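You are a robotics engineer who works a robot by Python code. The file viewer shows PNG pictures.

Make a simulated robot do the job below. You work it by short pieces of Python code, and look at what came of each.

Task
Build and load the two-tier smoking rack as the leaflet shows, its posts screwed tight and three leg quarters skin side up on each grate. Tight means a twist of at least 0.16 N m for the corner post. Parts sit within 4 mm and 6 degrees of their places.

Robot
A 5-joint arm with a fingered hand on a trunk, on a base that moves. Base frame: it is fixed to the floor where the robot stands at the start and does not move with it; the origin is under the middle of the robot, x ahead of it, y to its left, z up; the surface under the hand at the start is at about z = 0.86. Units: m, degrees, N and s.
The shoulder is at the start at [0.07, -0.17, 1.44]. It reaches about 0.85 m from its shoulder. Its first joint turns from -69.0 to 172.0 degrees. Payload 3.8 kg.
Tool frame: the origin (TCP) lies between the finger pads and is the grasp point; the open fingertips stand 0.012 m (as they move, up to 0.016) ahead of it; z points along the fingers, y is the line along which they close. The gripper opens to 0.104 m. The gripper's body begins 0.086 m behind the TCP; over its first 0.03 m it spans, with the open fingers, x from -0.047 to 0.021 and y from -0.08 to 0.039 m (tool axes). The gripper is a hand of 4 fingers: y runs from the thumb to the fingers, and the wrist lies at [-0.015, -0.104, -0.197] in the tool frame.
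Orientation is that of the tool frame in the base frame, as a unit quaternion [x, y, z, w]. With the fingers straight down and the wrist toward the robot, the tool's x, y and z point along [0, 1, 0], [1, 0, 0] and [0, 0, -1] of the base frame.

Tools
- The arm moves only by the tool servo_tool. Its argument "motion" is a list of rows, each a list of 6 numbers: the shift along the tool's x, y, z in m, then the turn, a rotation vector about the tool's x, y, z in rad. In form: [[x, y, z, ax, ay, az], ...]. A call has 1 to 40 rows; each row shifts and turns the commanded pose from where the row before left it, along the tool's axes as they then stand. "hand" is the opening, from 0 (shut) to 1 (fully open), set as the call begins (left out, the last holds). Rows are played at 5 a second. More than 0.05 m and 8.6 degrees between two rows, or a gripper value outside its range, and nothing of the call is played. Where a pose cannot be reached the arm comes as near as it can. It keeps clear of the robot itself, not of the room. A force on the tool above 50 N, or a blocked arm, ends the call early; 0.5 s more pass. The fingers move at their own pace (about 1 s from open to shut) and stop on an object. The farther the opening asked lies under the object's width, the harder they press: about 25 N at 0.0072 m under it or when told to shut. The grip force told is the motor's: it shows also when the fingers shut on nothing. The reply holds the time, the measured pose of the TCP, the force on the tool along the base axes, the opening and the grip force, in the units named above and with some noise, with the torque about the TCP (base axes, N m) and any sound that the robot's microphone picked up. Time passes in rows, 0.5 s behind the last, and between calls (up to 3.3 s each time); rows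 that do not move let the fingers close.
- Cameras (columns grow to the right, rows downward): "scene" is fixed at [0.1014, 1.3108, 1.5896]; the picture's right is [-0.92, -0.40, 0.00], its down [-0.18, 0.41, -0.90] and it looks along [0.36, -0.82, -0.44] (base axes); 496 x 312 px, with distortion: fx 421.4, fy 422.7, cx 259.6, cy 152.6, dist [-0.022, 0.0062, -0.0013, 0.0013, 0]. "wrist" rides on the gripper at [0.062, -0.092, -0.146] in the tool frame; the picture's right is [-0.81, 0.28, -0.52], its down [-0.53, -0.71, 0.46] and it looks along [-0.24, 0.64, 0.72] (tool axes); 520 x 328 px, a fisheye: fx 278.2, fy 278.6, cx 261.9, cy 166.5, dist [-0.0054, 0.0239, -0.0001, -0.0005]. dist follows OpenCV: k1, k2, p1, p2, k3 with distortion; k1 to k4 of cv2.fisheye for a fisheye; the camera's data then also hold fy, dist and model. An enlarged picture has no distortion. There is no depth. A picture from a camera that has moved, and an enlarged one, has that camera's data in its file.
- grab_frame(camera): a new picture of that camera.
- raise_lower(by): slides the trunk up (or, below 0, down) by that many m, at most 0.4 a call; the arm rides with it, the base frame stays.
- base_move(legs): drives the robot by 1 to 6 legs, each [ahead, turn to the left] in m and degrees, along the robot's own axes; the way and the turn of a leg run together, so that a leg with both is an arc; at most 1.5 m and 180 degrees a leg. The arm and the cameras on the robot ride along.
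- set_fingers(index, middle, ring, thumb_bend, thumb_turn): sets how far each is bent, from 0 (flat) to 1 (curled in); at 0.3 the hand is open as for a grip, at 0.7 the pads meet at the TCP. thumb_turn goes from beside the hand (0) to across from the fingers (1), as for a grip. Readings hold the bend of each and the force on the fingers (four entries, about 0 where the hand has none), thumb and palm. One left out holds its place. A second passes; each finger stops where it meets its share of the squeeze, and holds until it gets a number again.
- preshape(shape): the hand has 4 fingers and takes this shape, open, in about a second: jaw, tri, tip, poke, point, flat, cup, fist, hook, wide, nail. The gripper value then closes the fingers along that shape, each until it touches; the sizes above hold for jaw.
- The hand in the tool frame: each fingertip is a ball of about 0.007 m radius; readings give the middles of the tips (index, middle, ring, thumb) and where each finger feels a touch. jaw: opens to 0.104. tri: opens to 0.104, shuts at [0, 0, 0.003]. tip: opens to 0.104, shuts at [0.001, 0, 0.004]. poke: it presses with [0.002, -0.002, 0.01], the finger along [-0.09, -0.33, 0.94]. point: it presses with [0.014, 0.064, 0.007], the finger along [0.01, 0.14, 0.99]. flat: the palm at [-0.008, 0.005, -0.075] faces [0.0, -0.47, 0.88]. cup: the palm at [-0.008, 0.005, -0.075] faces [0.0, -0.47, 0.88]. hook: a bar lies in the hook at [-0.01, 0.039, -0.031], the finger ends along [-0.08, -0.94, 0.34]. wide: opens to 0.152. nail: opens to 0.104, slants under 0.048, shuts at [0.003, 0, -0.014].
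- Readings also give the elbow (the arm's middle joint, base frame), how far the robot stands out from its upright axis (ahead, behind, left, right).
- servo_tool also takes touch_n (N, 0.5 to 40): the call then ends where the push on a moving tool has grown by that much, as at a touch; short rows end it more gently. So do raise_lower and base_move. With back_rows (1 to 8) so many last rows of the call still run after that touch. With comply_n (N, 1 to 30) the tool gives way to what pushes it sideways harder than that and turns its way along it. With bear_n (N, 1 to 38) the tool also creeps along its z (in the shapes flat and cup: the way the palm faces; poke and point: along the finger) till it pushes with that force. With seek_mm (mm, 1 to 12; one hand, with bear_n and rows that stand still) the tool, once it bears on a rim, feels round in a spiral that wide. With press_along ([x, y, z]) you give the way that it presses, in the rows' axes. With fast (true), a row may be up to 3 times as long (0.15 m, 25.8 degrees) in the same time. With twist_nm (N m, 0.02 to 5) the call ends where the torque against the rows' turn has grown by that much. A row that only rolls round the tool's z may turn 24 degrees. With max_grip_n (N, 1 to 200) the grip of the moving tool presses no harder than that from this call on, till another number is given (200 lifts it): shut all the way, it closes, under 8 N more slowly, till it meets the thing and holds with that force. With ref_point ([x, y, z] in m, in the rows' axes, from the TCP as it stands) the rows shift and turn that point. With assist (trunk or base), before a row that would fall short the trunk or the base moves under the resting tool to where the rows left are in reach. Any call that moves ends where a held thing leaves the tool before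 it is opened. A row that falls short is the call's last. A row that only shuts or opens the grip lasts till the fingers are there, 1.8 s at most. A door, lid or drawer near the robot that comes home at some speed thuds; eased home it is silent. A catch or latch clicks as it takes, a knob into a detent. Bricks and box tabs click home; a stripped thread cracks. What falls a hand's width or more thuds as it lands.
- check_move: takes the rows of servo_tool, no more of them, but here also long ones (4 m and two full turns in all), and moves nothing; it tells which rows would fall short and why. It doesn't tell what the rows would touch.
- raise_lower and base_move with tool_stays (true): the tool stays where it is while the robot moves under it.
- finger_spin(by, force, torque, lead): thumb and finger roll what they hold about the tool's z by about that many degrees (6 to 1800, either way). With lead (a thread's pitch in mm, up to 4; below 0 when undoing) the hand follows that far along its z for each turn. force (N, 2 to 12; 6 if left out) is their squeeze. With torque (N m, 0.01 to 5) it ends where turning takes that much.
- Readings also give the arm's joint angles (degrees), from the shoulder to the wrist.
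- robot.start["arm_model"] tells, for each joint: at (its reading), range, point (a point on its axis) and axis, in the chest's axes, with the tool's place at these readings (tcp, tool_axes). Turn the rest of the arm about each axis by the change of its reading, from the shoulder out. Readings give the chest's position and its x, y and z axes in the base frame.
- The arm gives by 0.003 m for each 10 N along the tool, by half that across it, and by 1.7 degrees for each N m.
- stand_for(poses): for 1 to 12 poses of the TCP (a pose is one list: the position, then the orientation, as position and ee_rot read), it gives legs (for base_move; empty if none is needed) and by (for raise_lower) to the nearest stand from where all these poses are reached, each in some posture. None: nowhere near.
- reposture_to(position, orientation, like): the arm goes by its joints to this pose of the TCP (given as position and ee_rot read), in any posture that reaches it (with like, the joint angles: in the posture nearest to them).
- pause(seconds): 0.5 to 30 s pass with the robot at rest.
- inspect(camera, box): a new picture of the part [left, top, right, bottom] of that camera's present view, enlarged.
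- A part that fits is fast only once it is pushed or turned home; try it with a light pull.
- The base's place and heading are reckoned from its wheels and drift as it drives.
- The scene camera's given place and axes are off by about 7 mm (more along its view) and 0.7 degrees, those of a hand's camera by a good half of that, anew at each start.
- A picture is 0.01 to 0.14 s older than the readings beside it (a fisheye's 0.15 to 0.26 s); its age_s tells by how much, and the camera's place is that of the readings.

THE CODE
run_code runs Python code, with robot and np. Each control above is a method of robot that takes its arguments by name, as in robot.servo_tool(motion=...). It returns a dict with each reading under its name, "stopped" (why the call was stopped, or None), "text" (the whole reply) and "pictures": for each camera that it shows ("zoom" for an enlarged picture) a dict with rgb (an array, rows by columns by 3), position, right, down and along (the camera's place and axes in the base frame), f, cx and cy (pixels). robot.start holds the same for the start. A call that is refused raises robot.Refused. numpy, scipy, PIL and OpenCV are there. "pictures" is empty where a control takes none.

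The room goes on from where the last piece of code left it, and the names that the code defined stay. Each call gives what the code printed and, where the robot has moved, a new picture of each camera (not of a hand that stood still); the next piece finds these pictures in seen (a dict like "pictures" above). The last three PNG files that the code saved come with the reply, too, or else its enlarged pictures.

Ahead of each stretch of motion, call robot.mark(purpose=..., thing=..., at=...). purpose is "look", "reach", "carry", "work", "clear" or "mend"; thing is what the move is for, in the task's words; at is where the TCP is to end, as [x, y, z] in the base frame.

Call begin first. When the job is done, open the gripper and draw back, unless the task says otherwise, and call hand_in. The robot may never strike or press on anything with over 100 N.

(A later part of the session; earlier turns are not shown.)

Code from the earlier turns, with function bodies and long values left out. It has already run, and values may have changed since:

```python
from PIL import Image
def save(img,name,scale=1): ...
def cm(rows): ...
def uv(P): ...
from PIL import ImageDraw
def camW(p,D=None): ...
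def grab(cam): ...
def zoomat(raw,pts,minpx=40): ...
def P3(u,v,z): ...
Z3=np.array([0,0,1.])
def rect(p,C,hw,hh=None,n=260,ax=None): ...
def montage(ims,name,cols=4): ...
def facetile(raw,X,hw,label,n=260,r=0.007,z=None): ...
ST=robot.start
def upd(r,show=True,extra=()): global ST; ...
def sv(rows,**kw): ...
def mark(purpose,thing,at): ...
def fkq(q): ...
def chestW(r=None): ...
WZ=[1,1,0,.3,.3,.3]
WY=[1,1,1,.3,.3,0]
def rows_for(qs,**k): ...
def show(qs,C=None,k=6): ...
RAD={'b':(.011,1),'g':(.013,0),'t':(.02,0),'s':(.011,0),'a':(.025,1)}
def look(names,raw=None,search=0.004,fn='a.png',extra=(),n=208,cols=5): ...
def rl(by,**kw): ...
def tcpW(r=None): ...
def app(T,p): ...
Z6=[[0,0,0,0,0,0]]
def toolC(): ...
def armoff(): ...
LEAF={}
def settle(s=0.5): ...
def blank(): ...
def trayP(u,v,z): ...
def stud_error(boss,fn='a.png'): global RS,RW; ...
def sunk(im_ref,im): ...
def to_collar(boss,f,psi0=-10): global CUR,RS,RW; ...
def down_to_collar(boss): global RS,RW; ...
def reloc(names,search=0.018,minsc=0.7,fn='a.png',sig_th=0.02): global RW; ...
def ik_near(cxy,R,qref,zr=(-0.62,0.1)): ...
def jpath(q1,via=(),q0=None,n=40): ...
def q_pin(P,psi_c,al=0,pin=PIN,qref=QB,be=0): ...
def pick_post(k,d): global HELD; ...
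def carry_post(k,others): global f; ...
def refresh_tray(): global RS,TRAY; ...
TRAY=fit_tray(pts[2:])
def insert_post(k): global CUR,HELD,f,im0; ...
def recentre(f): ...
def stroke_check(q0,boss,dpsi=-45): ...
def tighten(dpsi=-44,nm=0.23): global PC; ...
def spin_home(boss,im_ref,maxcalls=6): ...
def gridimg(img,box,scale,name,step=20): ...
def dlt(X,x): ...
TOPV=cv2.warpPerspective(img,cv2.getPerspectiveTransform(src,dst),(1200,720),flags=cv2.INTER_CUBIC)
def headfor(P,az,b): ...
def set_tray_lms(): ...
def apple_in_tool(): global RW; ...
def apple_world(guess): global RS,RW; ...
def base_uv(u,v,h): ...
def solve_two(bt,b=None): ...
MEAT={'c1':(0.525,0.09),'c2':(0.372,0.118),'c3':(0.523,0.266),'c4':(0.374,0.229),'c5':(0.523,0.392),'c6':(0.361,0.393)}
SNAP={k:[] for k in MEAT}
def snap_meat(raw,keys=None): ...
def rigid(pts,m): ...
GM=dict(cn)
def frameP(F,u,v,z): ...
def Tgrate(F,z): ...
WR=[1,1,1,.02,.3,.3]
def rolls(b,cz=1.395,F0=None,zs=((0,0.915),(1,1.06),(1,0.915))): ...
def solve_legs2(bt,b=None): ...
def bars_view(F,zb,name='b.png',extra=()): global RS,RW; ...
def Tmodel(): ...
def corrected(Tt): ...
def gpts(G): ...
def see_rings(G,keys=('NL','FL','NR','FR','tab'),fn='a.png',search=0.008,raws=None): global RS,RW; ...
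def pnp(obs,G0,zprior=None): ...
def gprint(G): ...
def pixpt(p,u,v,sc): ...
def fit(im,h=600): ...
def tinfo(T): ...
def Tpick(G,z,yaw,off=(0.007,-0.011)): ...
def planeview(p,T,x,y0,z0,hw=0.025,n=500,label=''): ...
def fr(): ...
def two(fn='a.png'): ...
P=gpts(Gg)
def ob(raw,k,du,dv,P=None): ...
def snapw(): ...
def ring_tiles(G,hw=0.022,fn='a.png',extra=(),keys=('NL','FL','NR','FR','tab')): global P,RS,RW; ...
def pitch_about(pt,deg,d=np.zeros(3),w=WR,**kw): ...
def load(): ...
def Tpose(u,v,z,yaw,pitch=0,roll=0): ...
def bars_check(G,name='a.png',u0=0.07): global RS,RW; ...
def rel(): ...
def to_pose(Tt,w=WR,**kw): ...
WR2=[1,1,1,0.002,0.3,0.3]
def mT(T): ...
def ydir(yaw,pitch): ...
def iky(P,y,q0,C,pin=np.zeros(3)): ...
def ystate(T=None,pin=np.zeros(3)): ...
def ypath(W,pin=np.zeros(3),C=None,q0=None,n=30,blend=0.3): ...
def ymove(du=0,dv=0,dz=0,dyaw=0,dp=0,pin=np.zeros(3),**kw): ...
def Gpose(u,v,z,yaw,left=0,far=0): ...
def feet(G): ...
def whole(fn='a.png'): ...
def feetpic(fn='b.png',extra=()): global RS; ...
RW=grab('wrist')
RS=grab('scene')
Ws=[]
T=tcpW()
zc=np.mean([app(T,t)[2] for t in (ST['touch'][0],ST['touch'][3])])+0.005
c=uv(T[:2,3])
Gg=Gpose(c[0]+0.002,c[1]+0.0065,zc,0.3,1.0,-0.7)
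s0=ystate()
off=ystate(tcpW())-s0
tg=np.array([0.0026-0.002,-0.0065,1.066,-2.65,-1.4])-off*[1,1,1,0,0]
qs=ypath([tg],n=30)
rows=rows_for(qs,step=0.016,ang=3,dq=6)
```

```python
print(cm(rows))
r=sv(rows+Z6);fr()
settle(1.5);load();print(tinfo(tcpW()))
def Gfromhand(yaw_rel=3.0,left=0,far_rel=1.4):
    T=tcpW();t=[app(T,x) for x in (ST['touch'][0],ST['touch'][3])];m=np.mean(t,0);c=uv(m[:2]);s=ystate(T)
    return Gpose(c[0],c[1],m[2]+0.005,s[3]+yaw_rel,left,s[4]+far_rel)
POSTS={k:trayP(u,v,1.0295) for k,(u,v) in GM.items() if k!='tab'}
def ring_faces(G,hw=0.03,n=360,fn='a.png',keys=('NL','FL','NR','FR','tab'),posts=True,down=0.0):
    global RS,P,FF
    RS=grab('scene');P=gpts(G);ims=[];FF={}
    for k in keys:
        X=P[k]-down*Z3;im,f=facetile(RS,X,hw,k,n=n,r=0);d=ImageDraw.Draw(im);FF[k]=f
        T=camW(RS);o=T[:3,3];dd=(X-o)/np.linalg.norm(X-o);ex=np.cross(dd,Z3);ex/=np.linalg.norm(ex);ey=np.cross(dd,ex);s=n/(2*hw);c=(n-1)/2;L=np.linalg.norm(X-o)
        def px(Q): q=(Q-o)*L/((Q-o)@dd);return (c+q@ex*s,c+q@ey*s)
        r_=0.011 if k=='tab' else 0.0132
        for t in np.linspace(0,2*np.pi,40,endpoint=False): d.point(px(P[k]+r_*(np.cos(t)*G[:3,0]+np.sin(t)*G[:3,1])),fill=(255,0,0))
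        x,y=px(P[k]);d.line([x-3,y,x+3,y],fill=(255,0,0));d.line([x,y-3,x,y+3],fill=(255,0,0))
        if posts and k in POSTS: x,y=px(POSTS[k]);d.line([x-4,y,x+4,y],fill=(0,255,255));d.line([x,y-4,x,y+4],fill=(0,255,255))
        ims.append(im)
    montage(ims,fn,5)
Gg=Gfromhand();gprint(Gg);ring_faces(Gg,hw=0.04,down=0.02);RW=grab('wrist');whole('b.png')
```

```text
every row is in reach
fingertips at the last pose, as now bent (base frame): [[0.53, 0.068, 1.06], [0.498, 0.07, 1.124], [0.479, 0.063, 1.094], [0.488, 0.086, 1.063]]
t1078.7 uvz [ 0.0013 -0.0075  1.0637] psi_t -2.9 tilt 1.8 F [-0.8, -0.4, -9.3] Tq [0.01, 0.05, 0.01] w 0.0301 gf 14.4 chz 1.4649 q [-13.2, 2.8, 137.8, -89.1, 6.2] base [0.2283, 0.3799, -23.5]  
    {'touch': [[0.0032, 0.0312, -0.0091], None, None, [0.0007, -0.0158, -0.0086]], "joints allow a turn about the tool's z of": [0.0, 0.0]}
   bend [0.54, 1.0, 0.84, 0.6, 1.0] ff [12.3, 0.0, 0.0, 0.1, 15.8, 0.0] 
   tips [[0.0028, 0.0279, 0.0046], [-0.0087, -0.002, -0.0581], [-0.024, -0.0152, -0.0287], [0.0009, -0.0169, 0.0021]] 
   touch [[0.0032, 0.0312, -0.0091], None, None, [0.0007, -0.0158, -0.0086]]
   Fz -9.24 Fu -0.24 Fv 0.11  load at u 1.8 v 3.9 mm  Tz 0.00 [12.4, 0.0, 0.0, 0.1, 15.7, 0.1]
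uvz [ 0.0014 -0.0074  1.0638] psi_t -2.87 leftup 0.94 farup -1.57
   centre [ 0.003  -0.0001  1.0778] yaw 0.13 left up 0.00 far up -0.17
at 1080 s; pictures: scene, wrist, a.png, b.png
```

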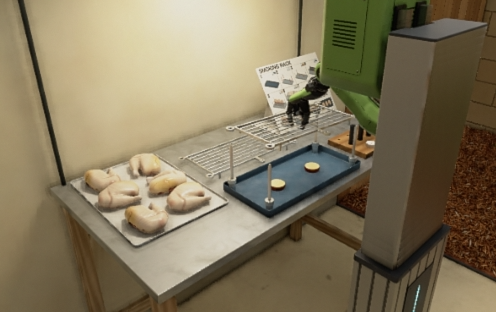

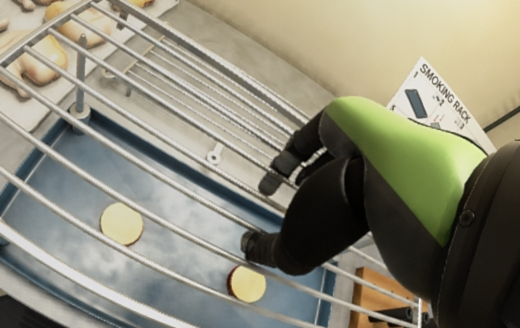

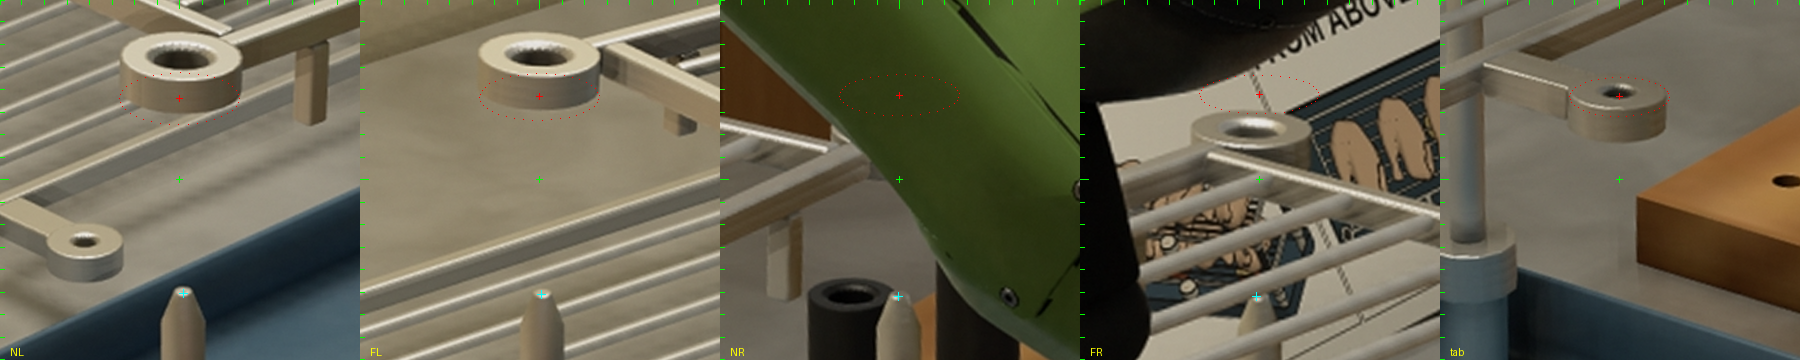

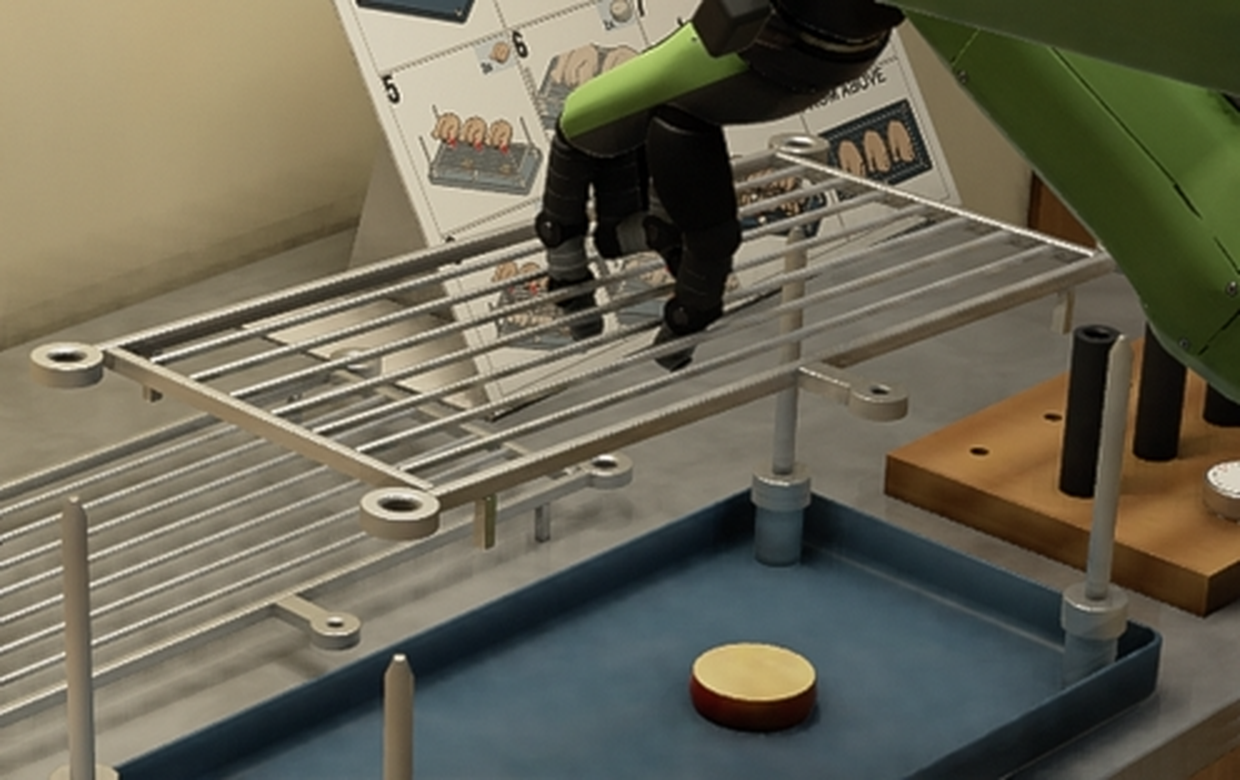

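```python
def fit_faces(picks,G,sig=0.001):
    obs=[(FF[k](*p)[0],k,FF[k](*p)[1]) for k,p in picks.items()]
    Gn=pnp(obs,G,zprior=([0,0,0],G[2,3],sig));P_=gpts(Gn)
    print('   ring - post (u,v,z mm)',{k:np.round(1e3*np.r_[uv(P_[k][:2])-uv(POSTS[k][:2]),P_[k][2]-POSTS[k][2]],1).tolist() for k in POSTS});return Gn
G5=fit_faces(dict(NL=(181,58),FL=(179,56),FR=(172,130),tab=(177,92)),Gg)
print(RAD.keys())
o=look(['apL','apR','cFL'],search=0.005,fn='a.png');print(tinfo(toolC()))
```

```text
centre [0.0023 0.0014 1.078 ] yaw 0.34 left up 2.47 far up -0.18
   rms mm 0.05 sd mm [0.5 1.3 0.6]
   ring - post (u,v,z mm) {'NL': [-0.5, 1.5, 57.8], 'FL': [-0.5, 1.5, 57.3], 'FR': [-0.1, 1.4, 39.2], 'NR': [-0.1, 1.4, 39.7]}
dict_keys(['b', 'g', 't', 's', 'a', 'c'])
apL d(u,v) mm [-1.5 -1.5] r 25.9 sc 0.48
apR d(u,v) mm [-1.2 -1.2] r 25.9 sc 0.78
cFL d(u,v) mm [-1.1 -1.2] r 13.7 sc 0.70
uvz [ 0.0002 -0.0085  1.0656] psi_t -2.71 leftup 0.88 farup -1.49
at 1080 s; pictures: a.png
```

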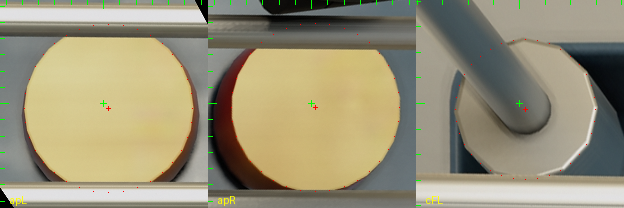

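```python
mark('carry','grate',P3(0.0015,-0.0075,0.9035))
r=rl(-0.047,touch_n=3);rel()
settle();load()
Gg=Gfromhand(left=2.0);gprint(Gg);ring_faces(Gg,hw=0.03,down=0.0);RW=grab('wrist');whole('b.png')
```

```text
t1083.7 uvz [ 0.0008 -0.0081  1.0183] psi_t -2.9 tilt 1.8 F [1.1, 0.6, -9.6] Tq [-0.02, 0.03, -0.02] w 0.0301 gf 13.7 chz 1.4206 q [-13.4, 2.8, 137.3, -88.4, 6.2] base [0.2283, 0.3799, -23.5]  
    {'touch': [[0.0037, 0.0316, -0.0101], None, None, [0.0004, -0.0168, -0.0088]]}
   Fu 1.0 Fv 0.7 Fz -9.6 [12.3, 0.0, 0.0, 0.0, 15.7, 0.0] [[0.0037, 0.0316, -0.0101], None, None, [0.0004, -0.0168, -0.0088]] [[0.0028, 0.0279, 0.0046], [0.0009, -0.0169, 0.0021]]
   Fz -8.92 Fu -0.42 Fv 0.28  load at u 3.5 v -0.4 mm  Tz -0.01 [12.4, 0.1, 0.0, 0.0, 15.7, 0.0]
   centre [ 0.0024 -0.0007  1.0327] yaw 0.13 left up 2.00 far up -0.17
at 1084 s; pictures: scene, wrist, a.png, b.png
```

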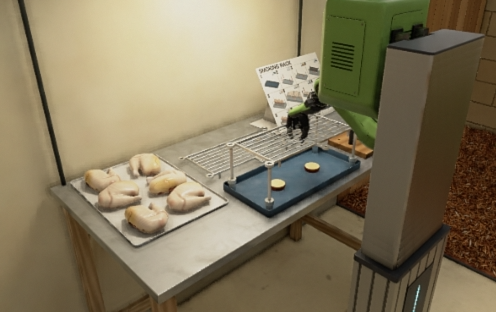

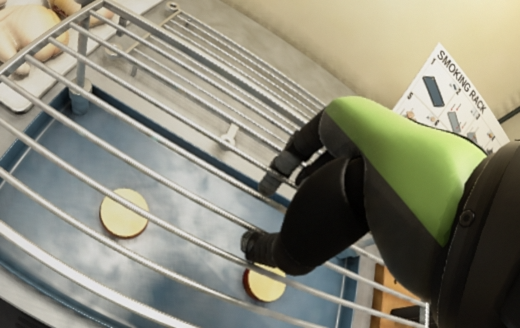

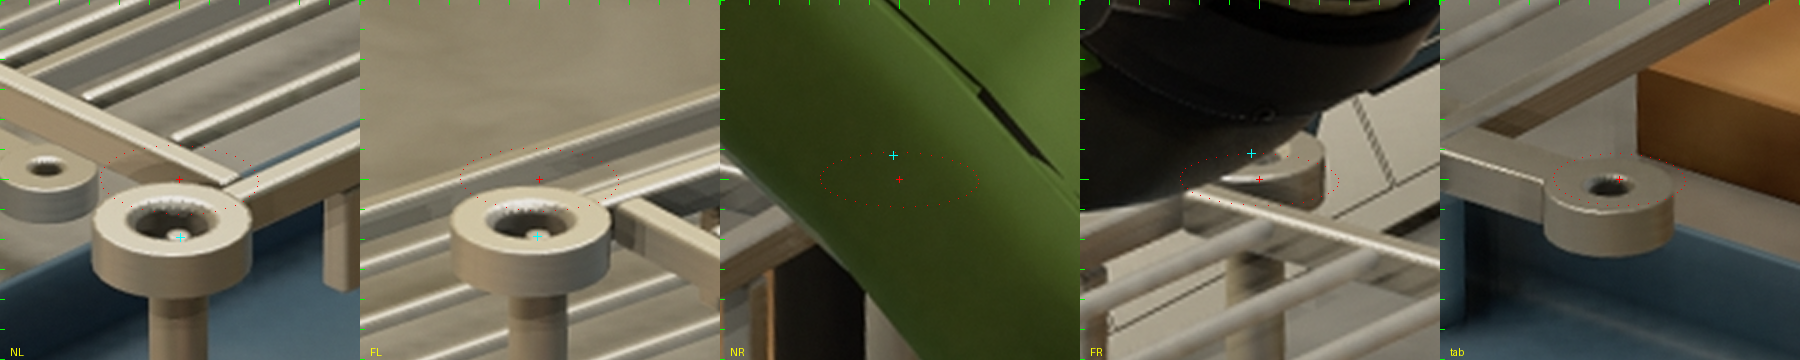

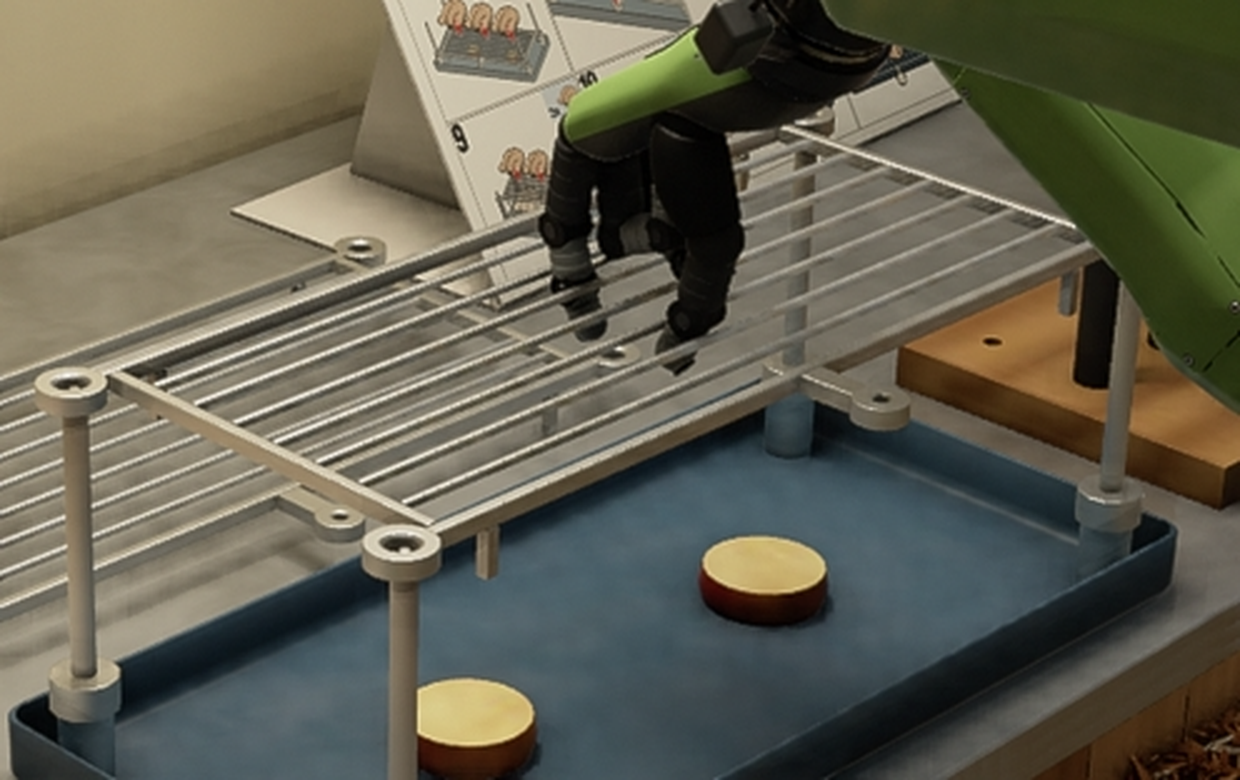

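```python
import inspect
print(ST['text'])
G=Gpose(TRAY[0],TRAY[1],1.033,0.3)
ring_faces(G)
whole()
```

```text
clock: 1084.2
position: [0.5019, 0.0787, 1.0182]
ee_rot: [0.857, 0.515, 0.0, -0.016]
force: [-1.1, -0.2, -8.9]
mean force: [0.07, -0.5, -8.92]
wrist_torque: [-0.03, 0.01, -0.01]
width: 0.0301
grasp_force: 13.8
shape: fingers
bend: [0.54, 1.0, 0.84, 0.6, 1.0]
finger forces: [12.4, 0.1, 0.0, 0.0, 15.7, 0.0]
fingertips: [[0.0028, 0.0279, 0.0046], [-0.0087, -0.002, -0.0581], [-0.024, -0.0152, -0.0287], [0.0009, -0.0169, 0.0021]]
touch: [[0.0031, 0.031, -0.0102], -, -, [0.0012, -0.0166, -0.0092]]
joint angles: [-13.5, 2.8, 0.0, 137.3, 0.0, -88.4, 6.2]
elbow: [0.1704, 0.201, 1.0848]
trunk travel left (down, up): [-0.871, 0.069]
robot x, y, heading: [0.2283, 0.3799, -23.5]
stands out: [0.426, 0.272, 0.309, 0.309]
chest position: [0.2278, 0.3799, 1.4206]
chest axes: [[0.9168, -0.3993, -0.0007], [0.3993, 0.9168, 0.0005], [0.0005, -0.0007, 1.0]]
at 1084 s; pictures: a.png
```

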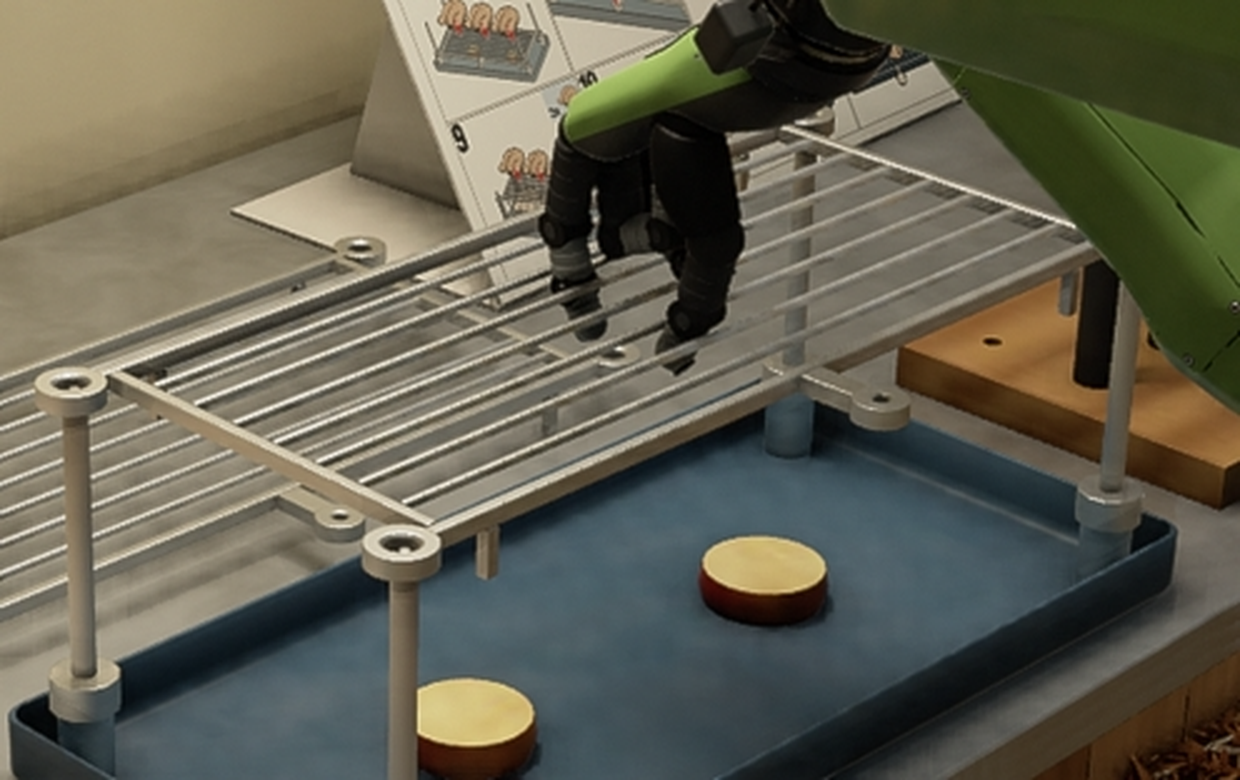

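```python
mark('carry','first grate',P3(0.0008,-0.0081,0.903))
r=rl(-0.118,touch_n=4);settle();load();fr()
whole()
```

```text
t1092.0 uvz [ 0.0018 -0.0076  0.9025] psi_t -2.9 tilt 1.8 F [0.0, -1.0, -6.9] Tq [-0.05, 0.0, -0.01] w 0.0296 gf 15.1 chz 1.3055 q [-13.4, 2.8, 137.4, -88.5, 6.2] base [0.2283, 0.3799, -23.5] STOP: the force on the tool changed by as much as was asked; the commanded pose is now the measured one
    {'touch': [[0.0034, 0.0311, -0.0106], None, None, [0.0012, -0.0176, -0.0082]]}
   Fz -8.18 Fu -0.06 Fv -0.55  load at u -1.1 v 0.5 mm  Tz -0.02 [12.2, 0.0, 0.1, 0.1, 18.0, 0.0]
   bend [0.54, 1.0, 0.84, 0.6, 1.0] ff [12.2, 0.0, 0.1, 0.1, 18.0, 0.0] 
   tips [[0.0028, 0.0279, 0.0046], [-0.0087, -0.002, -0.0581], [-0.024, -0.0152, -0.0287], [0.0002, -0.0164, 0.0023]] 
   touch [[0.0023, 0.0301, -0.0109], None, None, [0.0007, -0.0173, -0.0083]]
at 1093 s; pictures: scene, wrist, a.png
```

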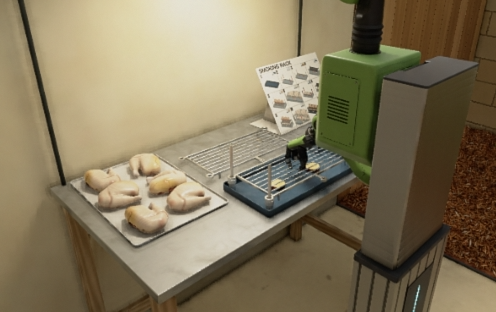

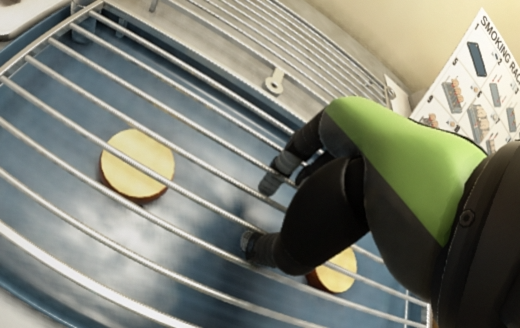

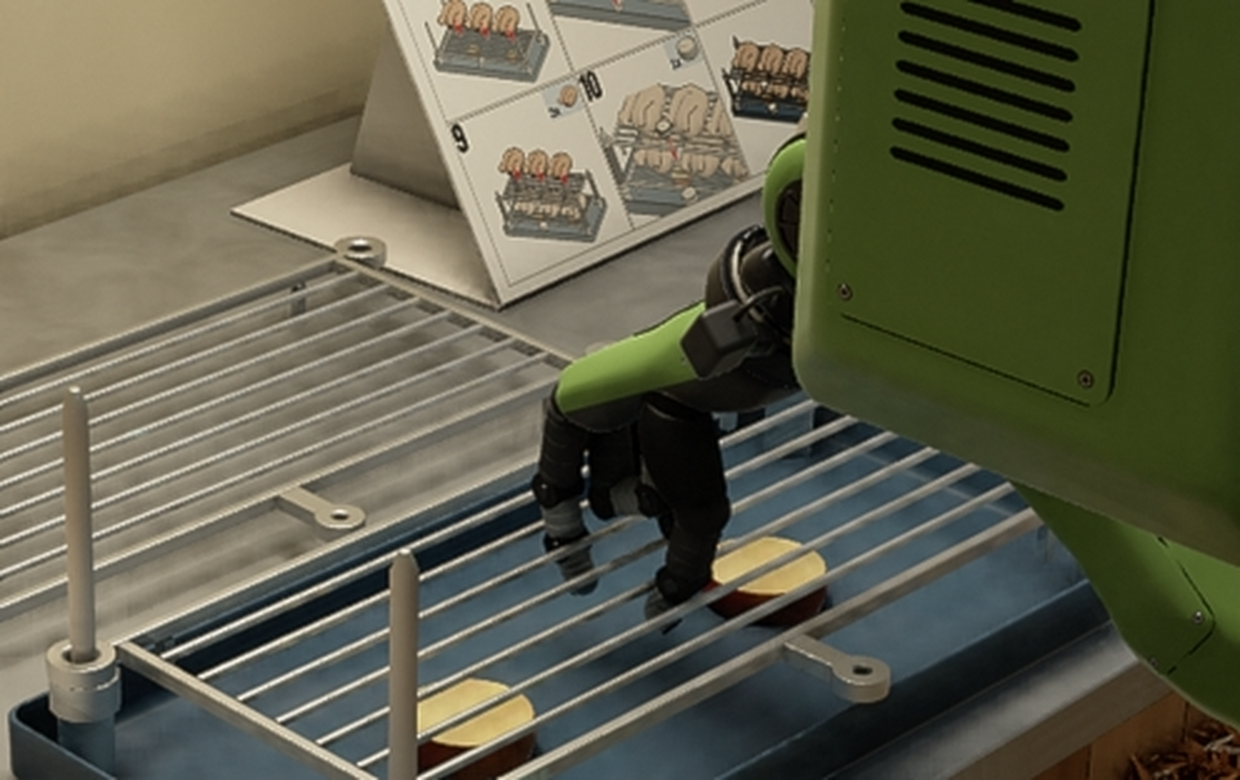

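```python
r=rl(-0.002);settle();load();fr()
G=Gpose(TRAY[0],TRAY[1],0.917,0.34)
ring_faces(G,posts=False)
```

```text
t1093.0 uvz [ 0.0023 -0.0075  0.9023] psi_t -2.7 tilt 1.6 F [-1.8, -1.2, -5.2] Tq [0.04, 0.03, -0.05] w 0.0295 gf 15.2 chz 1.3053 q [-13.4, 2.7, 137.3, -88.2, 6.1] base [0.2283, 0.3799, -23.5]  
    {'touch': [[0.0033, 0.0306, -0.0094], None, None, [0.0001, -0.0171, -0.009]]}
   Fz -3.86 Fu -2.35 Fv -0.80  load at u -5.6 v -5.9 mm  Tz -0.05 [11.5, 0.0, 0.0, 0.0, 19.1, 0.1]
   bend [0.54, 1.0, 0.84, 0.6, 1.0] ff [11.5, 0.0, 0.0, 0.0, 19.1, 0.1] 
   tips [[0.0023, 0.0278, 0.005], [-0.0087, -0.002, -0.0581], [-0.024, -0.0152, -0.0287], [-0.0001, -0.0161, 0.0022]] 
   touch [[0.0023, 0.0297, -0.0098], None, None, [0.0003, -0.0171, -0.0083]]
at 1094 s; pictures: scene, wrist, a.png
```

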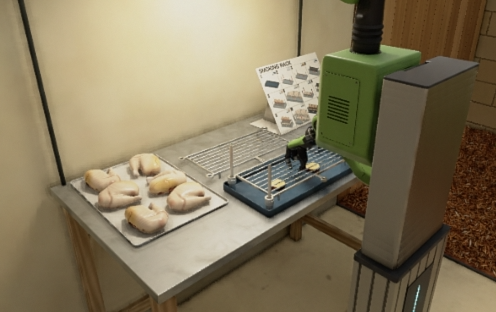

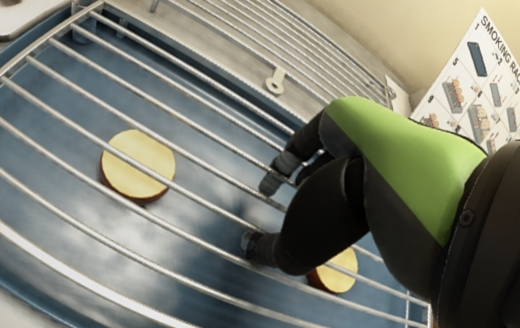

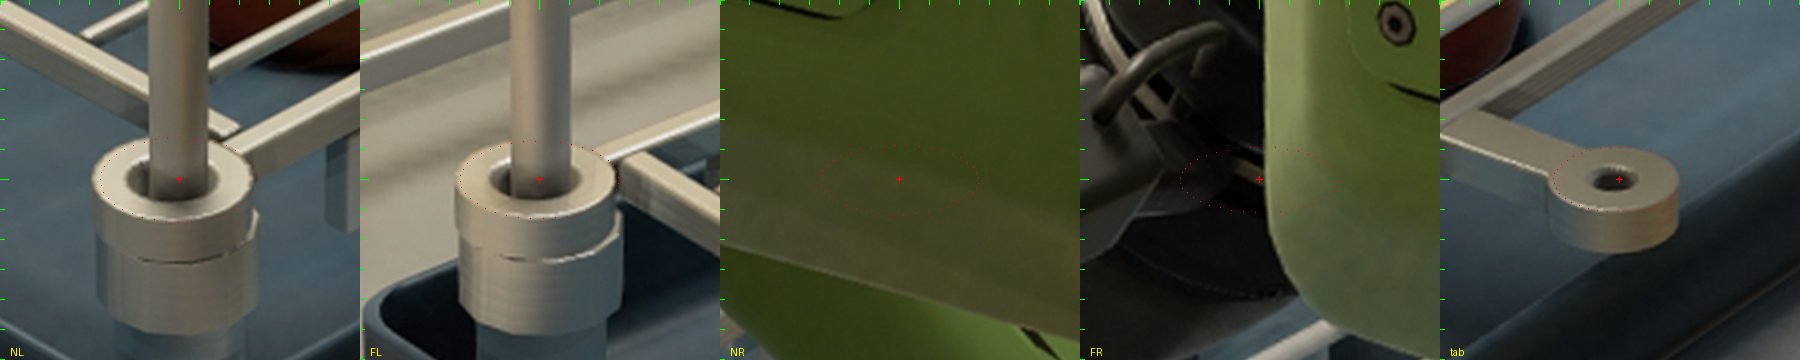

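```python
print(WZ,WY,WR,WR2)
blank()
```

```text
[1, 1, 0, 0.3, 0.3, 0.3] [1, 1, 1, 0.3, 0.3, 0] [1, 1, 1, 0.02, 0.3, 0.3] [1, 1, 1, 0.002, 0.3, 0.3]
at 1094 s; pictures: z.png
```

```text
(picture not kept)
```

```python
mark('clear','first grate',P3(0.002,-0.002,0.935))
r=sv(Z6*3,hand=0,max_grip_n=1);rel();fr()
r=ymove(dv=0.004,dz=0.008,step=0.003);rel();fr()
two()
```

```text
t1094.3 uvz [ 0.0014 -0.0071  0.9039] psi_t -2.7 tilt 1.7 F [2.1, -1.1, -1.9] Tq [0.07, 0.07, 0.01] w 0.0359 gf 1.4 chz 1.306 q [-13.1, 2.6, 137.4, -88.7, 6.0] base [0.2284, 0.3799, -23.5]  
    {'mean force': [0.74, -1.79, -2.19], 'touch': [[0.0009, 0.03, -0.0083], None, None, [-0.0012, -0.0367, -0.012]], "joints allow a turn about the tool's z of": [0.0, 0.0]}
   Fu -1.3 Fv 1.4 Fz -2.2 [1.9, 0.1, 0.0, 0.0, 9.0, 0.0] [[0.0009, 0.03, -0.0083], None, None, [-0.0012, -0.0367, -0.012]] [[-0.0003, 0.0293, 0.0048], [-0.0015, -0.0188, 0.0035]]
   bend [0.52, 0.94, 0.96, 0.6, 1.0] ff [1.9, 0.1, 0.0, 0.0, 9.0, 0.0] 
   tips [[-0.0003, 0.0293, 0.0048], [-0.0088, -0.0042, -0.0487], [-0.0258, -0.0076, -0.0557], [-0.0015, -0.0188, 0.0035]] 
   touch [[0.0009, 0.03, -0.0083], None, None, [-0.0012, -0.0367, -0.012]]
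t1095.6 uvz [ 0.0014 -0.004   0.9097] psi_t -2.8 tilt 1.6 F [-1.7, 0.8, -4.8] Tq [-0.01, -0.03, 0.02] w 0.0385 gf 1.3 chz 1.306 q [-11.9, 2.7, 137.8, -90.4, 6.1] base [0.2283, 0.3799, -23.5]  
    {'touch': [[0.0003, 0.0284, -0.0019], None, None, [-0.0001, -0.0198, -0.0026]], "joints allow a turn about the tool's z of": [0.0, 0.0]}
   Fu 0.0 Fv -1.9 Fz -4.8 [2.3, 0.0, 0.1, 0.0, 4.4, 0.0] [[0.0003, 0.0284, -0.0019], None, None, [-0.0001, -0.0198, -0.0026]] [[-0.0002, 0.0305, 0.0044], [-0.0004, -0.0248, 0.0031]]
   bend [0.52, 0.94, 0.96, 0.59, 1.0] ff [2.3, 0.0, 0.1, 0.0, 4.4, 0.0] 
   tips [[-0.0002, 0.0305, 0.0044], [-0.0088, -0.0042, -0.0487], [-0.0253, -0.0077, -0.0573], [-0.0004, -0.0248, 0.0031]] 
   touch [[0.0003, 0.0284, -0.0019], None, None, [-0.0001, -0.0198, -0.0026]]
at 1096 s; pictures: scene, wrist, a.png
```

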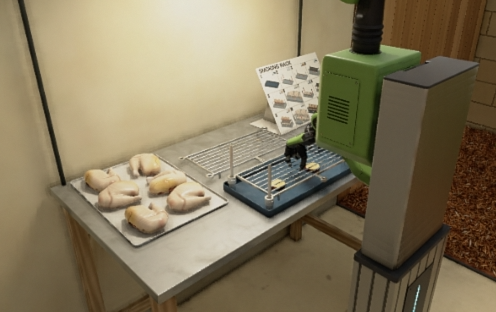

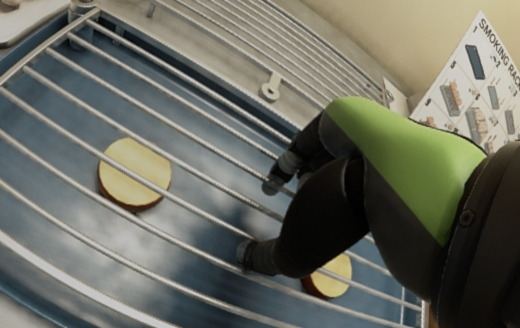

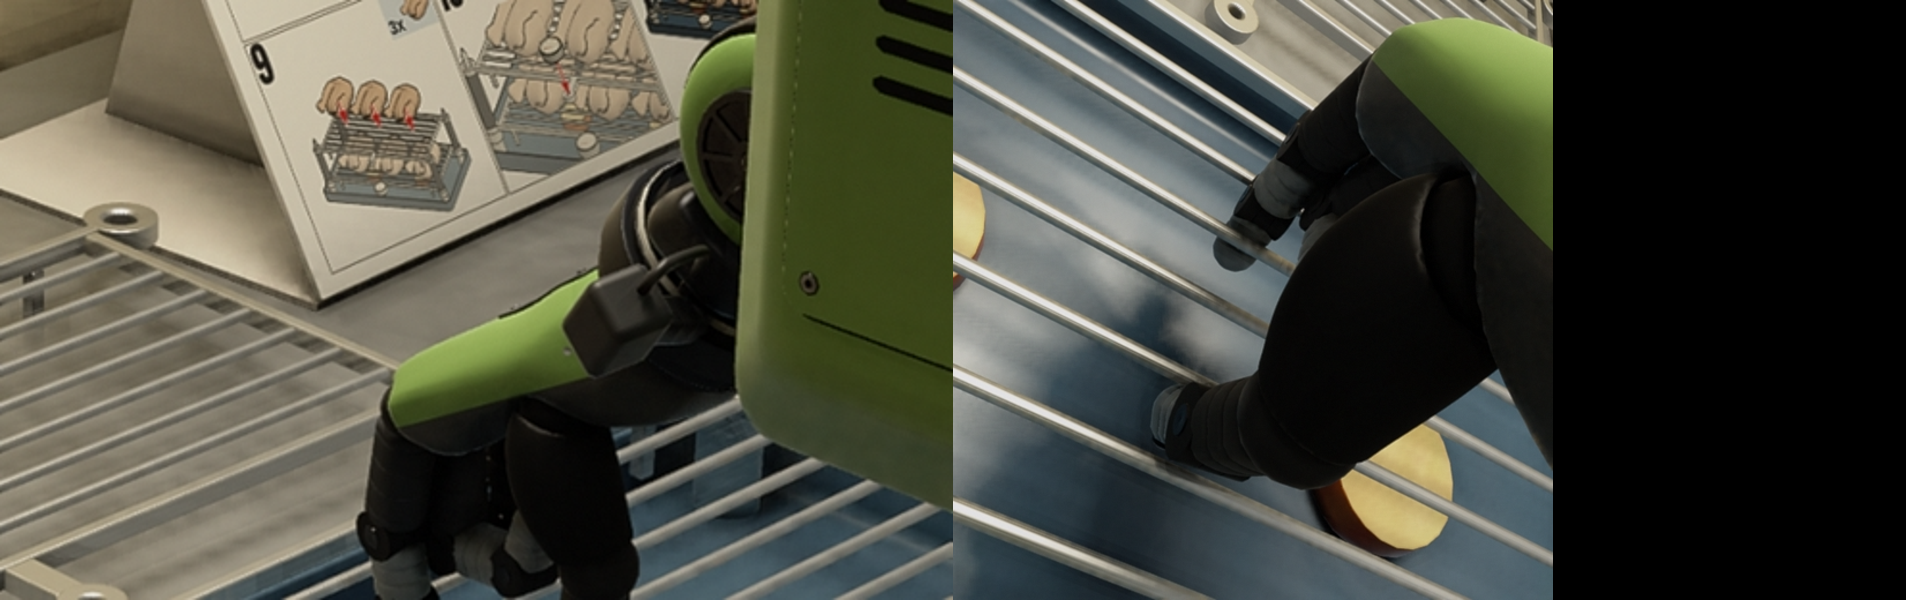

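```python
qs=ypath([ystate()+[0,0.003,0.006,0,0],ystate()+[0,0.003,0.03,0,0]],n=12)
r=sv(Z6*2+rows_for(qs,step=0.006),hand=0.48,max_grip_n=10);rel()
settle()
G=Gpose(TRAY[0],TRAY[1],0.917,0.34)
ring_faces(G,posts=False)
```

```text
t1100.0 uvz [0.0033 0.0006 0.9399] psi_t -2.9 tilt 1.6 F [0.8, 0.2, 0.5] Tq [0.01, -0.03, -0.01] w 0.0491 gf 0.1 chz 1.306 q [-7.7, 2.8, 141.1, -97.8, 6.0] base [0.2283, 0.3799, -23.5]  
    {"joints allow a turn about the tool's z of": [0.0, 0.0]}
   Fu 0.5 Fv 0.6 Fz 0.5 [0.0, 0.0, 0.0, 0.0, 0.0, 0.0] None [[0.0009, 0.0319, 0.0029], [0.0004, -0.0335, 0.003]]
at 1101 s; pictures: scene, wrist, a.png
```

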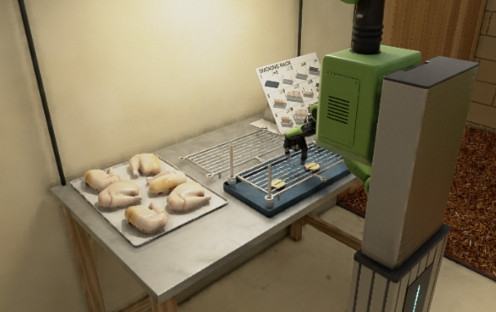

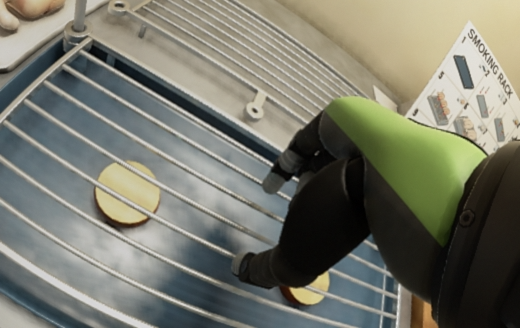

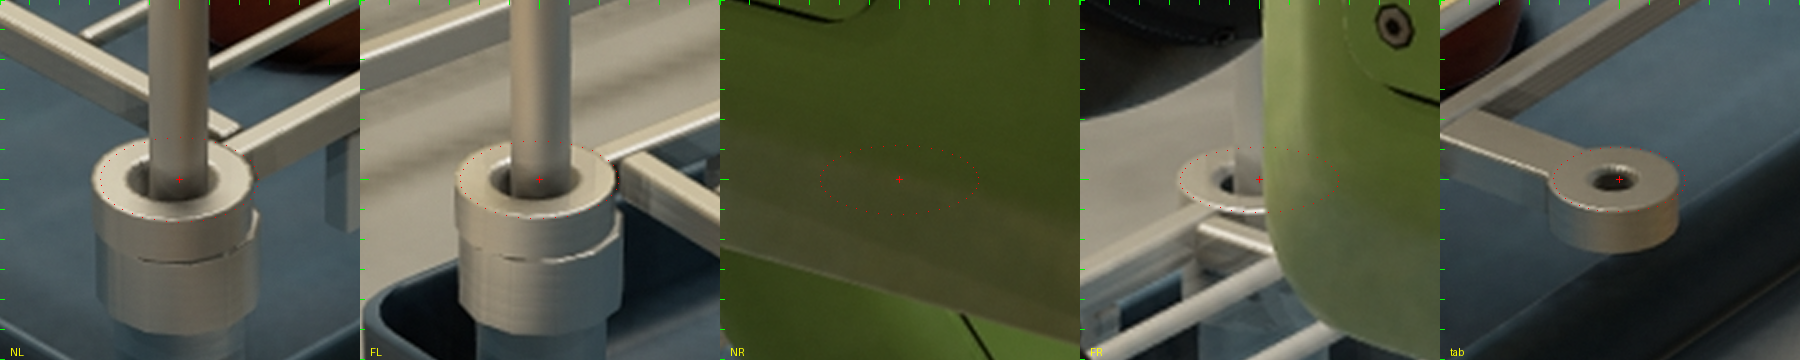

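```python
print({k:len(v) for k,v in SNAP.items()}, type(TOPV), type(LEAF))
RS=grab('scene')
z=zoomat(RS,np.array([P3(u,v,h) for u in(0.27,0.62) for v in (0.0,0.48) for h in (0.86,0.92)]))
save(z['rgb'],'a.png',3)
save(TOPV,'b.png',1)
```

```text
{'c1': 3, 'c2': 3, 'c3': 3, 'c4': 3, 'c5': 3, 'c6': 4} <class 'numpy.ndarray'> <class 'dict'>
at 1101 s; pictures: a.png, b.png
```

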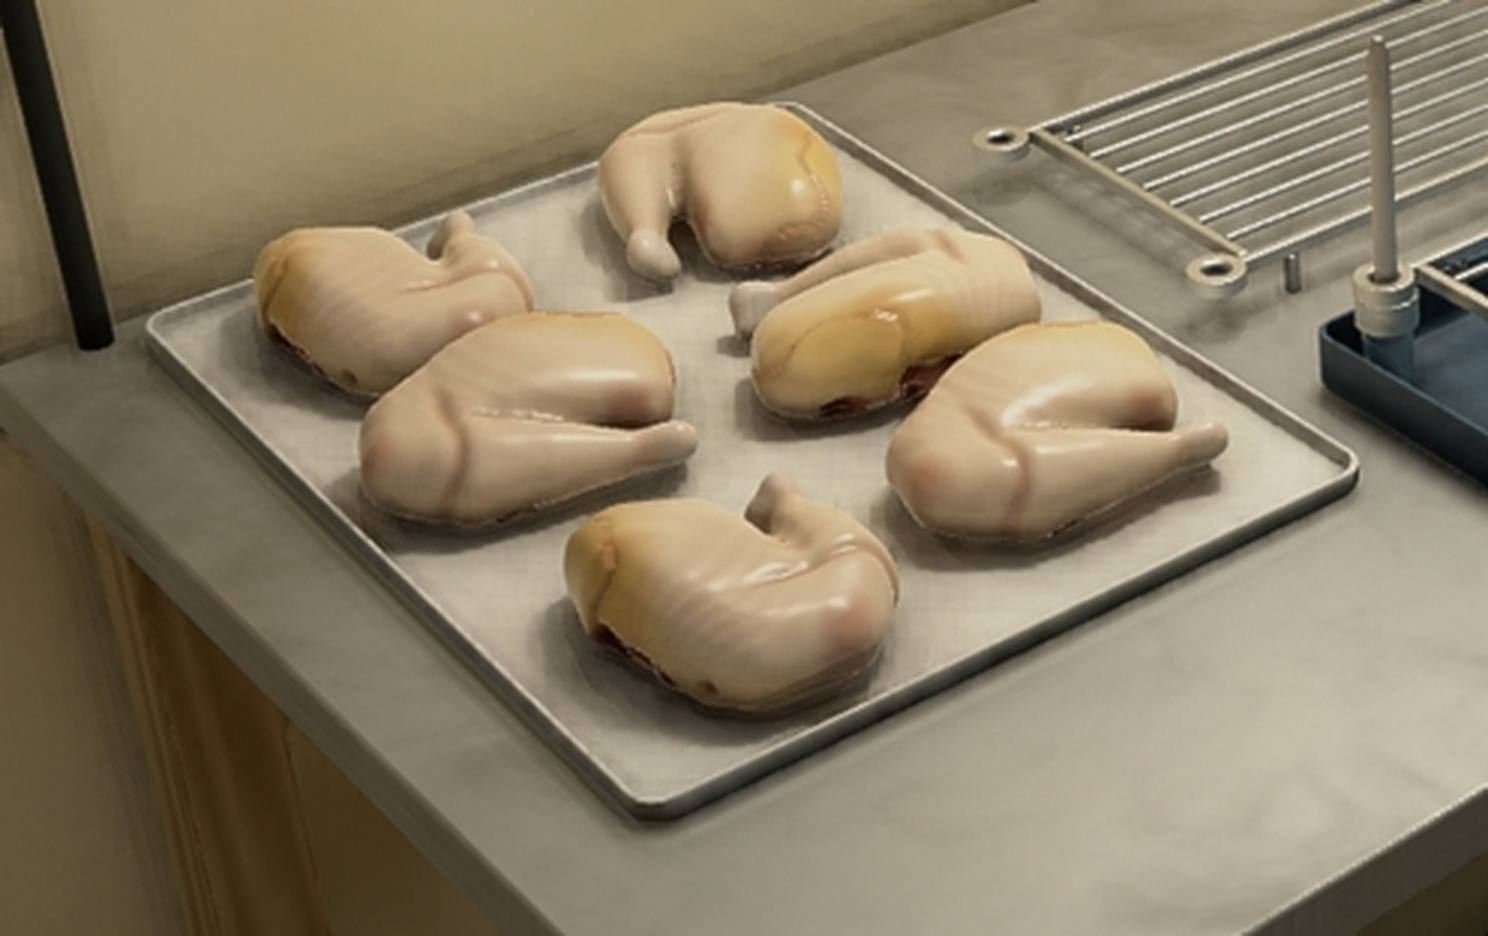

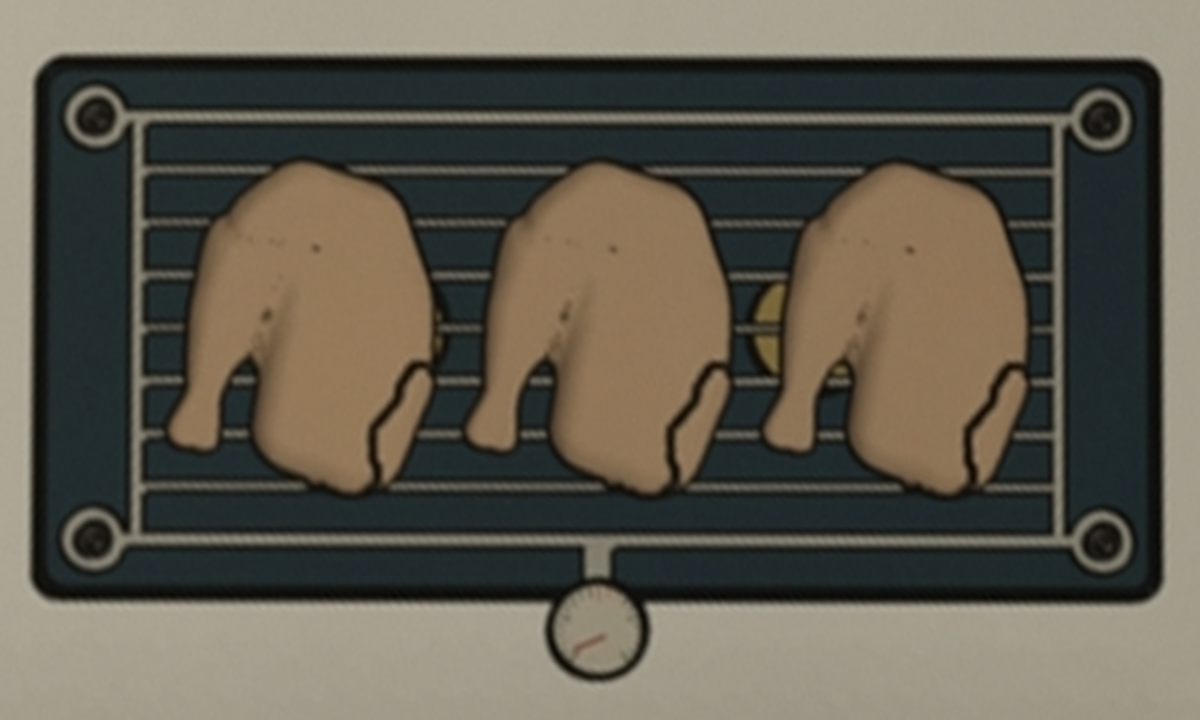

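```python
for k in MEAT:
    print(k,[(s['cam'],np.round(np.r_[uv(camW(s)[:2,3]),camW(s)[2,3]],2).tolist(),s['rgb'].shape) for s in SNAP[k]])
ims=[]
for k in MEAT:
    for s in SNAP[k][:3]:
        im=Image.fromarray(rect(s,P3(*MEAT[k],0.888),0.11,n=300));ImageDraw.Draw(im).text((4,4),k,fill=(255,0,0));ims.append(im)
montage(ims,'a.png',6)
save(rect(z,P3(0.45,0.24,0.888),0.22,0.27,n=880),'b.png')
print(LEAF.keys())
```

```text
c1 [('wrist', [0.07, -0.08, 1.22], (520, 520, 3)), ('scene', [0.96, -0.86, 1.59], (312, 496, 3)), ('wrist', [0.07, -0.11, 1.23], (520, 520, 3))]
c2 [('wrist', [0.07, -0.08, 1.22], (520, 520, 3)), ('scene', [0.96, -0.86, 1.59], (312, 496, 3)), ('wrist', [0.07, -0.11, 1.23], (520, 520, 3))]
c3 [('wrist', [0.07, -0.08, 1.22], (520, 520, 3)), ('scene', [0.96, -0.86, 1.59], (312, 496, 3)), ('wrist', [0.07, -0.11, 1.23], (520, 520, 3))]
c4 [('wrist', [0.07, -0.08, 1.22], (520, 520, 3)), ('scene', [0.96, -0.86, 1.59], (312, 496, 3)), ('wrist', [0.07, -0.11, 1.23], (520, 520, 3))]
c5 [('wrist', [0.07, -0.08, 1.22], (520, 520, 3)), ('scene', [0.96, -0.86, 1.59], (312, 496, 3)), ('wrist', [0.07, -0.11, 1.23], (520, 520, 3))]
c6 [('wrist', [0.07, -0.08, 1.22], (520, 520, 3)), ('scene', [0.96, -0.86, 1.59], (312, 496, 3)), ('wrist', [0.07, -0.11, 1.23], (520, 520, 3)), ('wrist', [0.08, 0.18, 1.16], (520, 520, 3))]
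dict_keys(['all', 3, 4, 5, 'all2', '3b', '4b', '5b', '6b', '7b', '9b', '10b', '11b', '12b', '12c'])
at 1101 s; pictures: a.png, b.png
```

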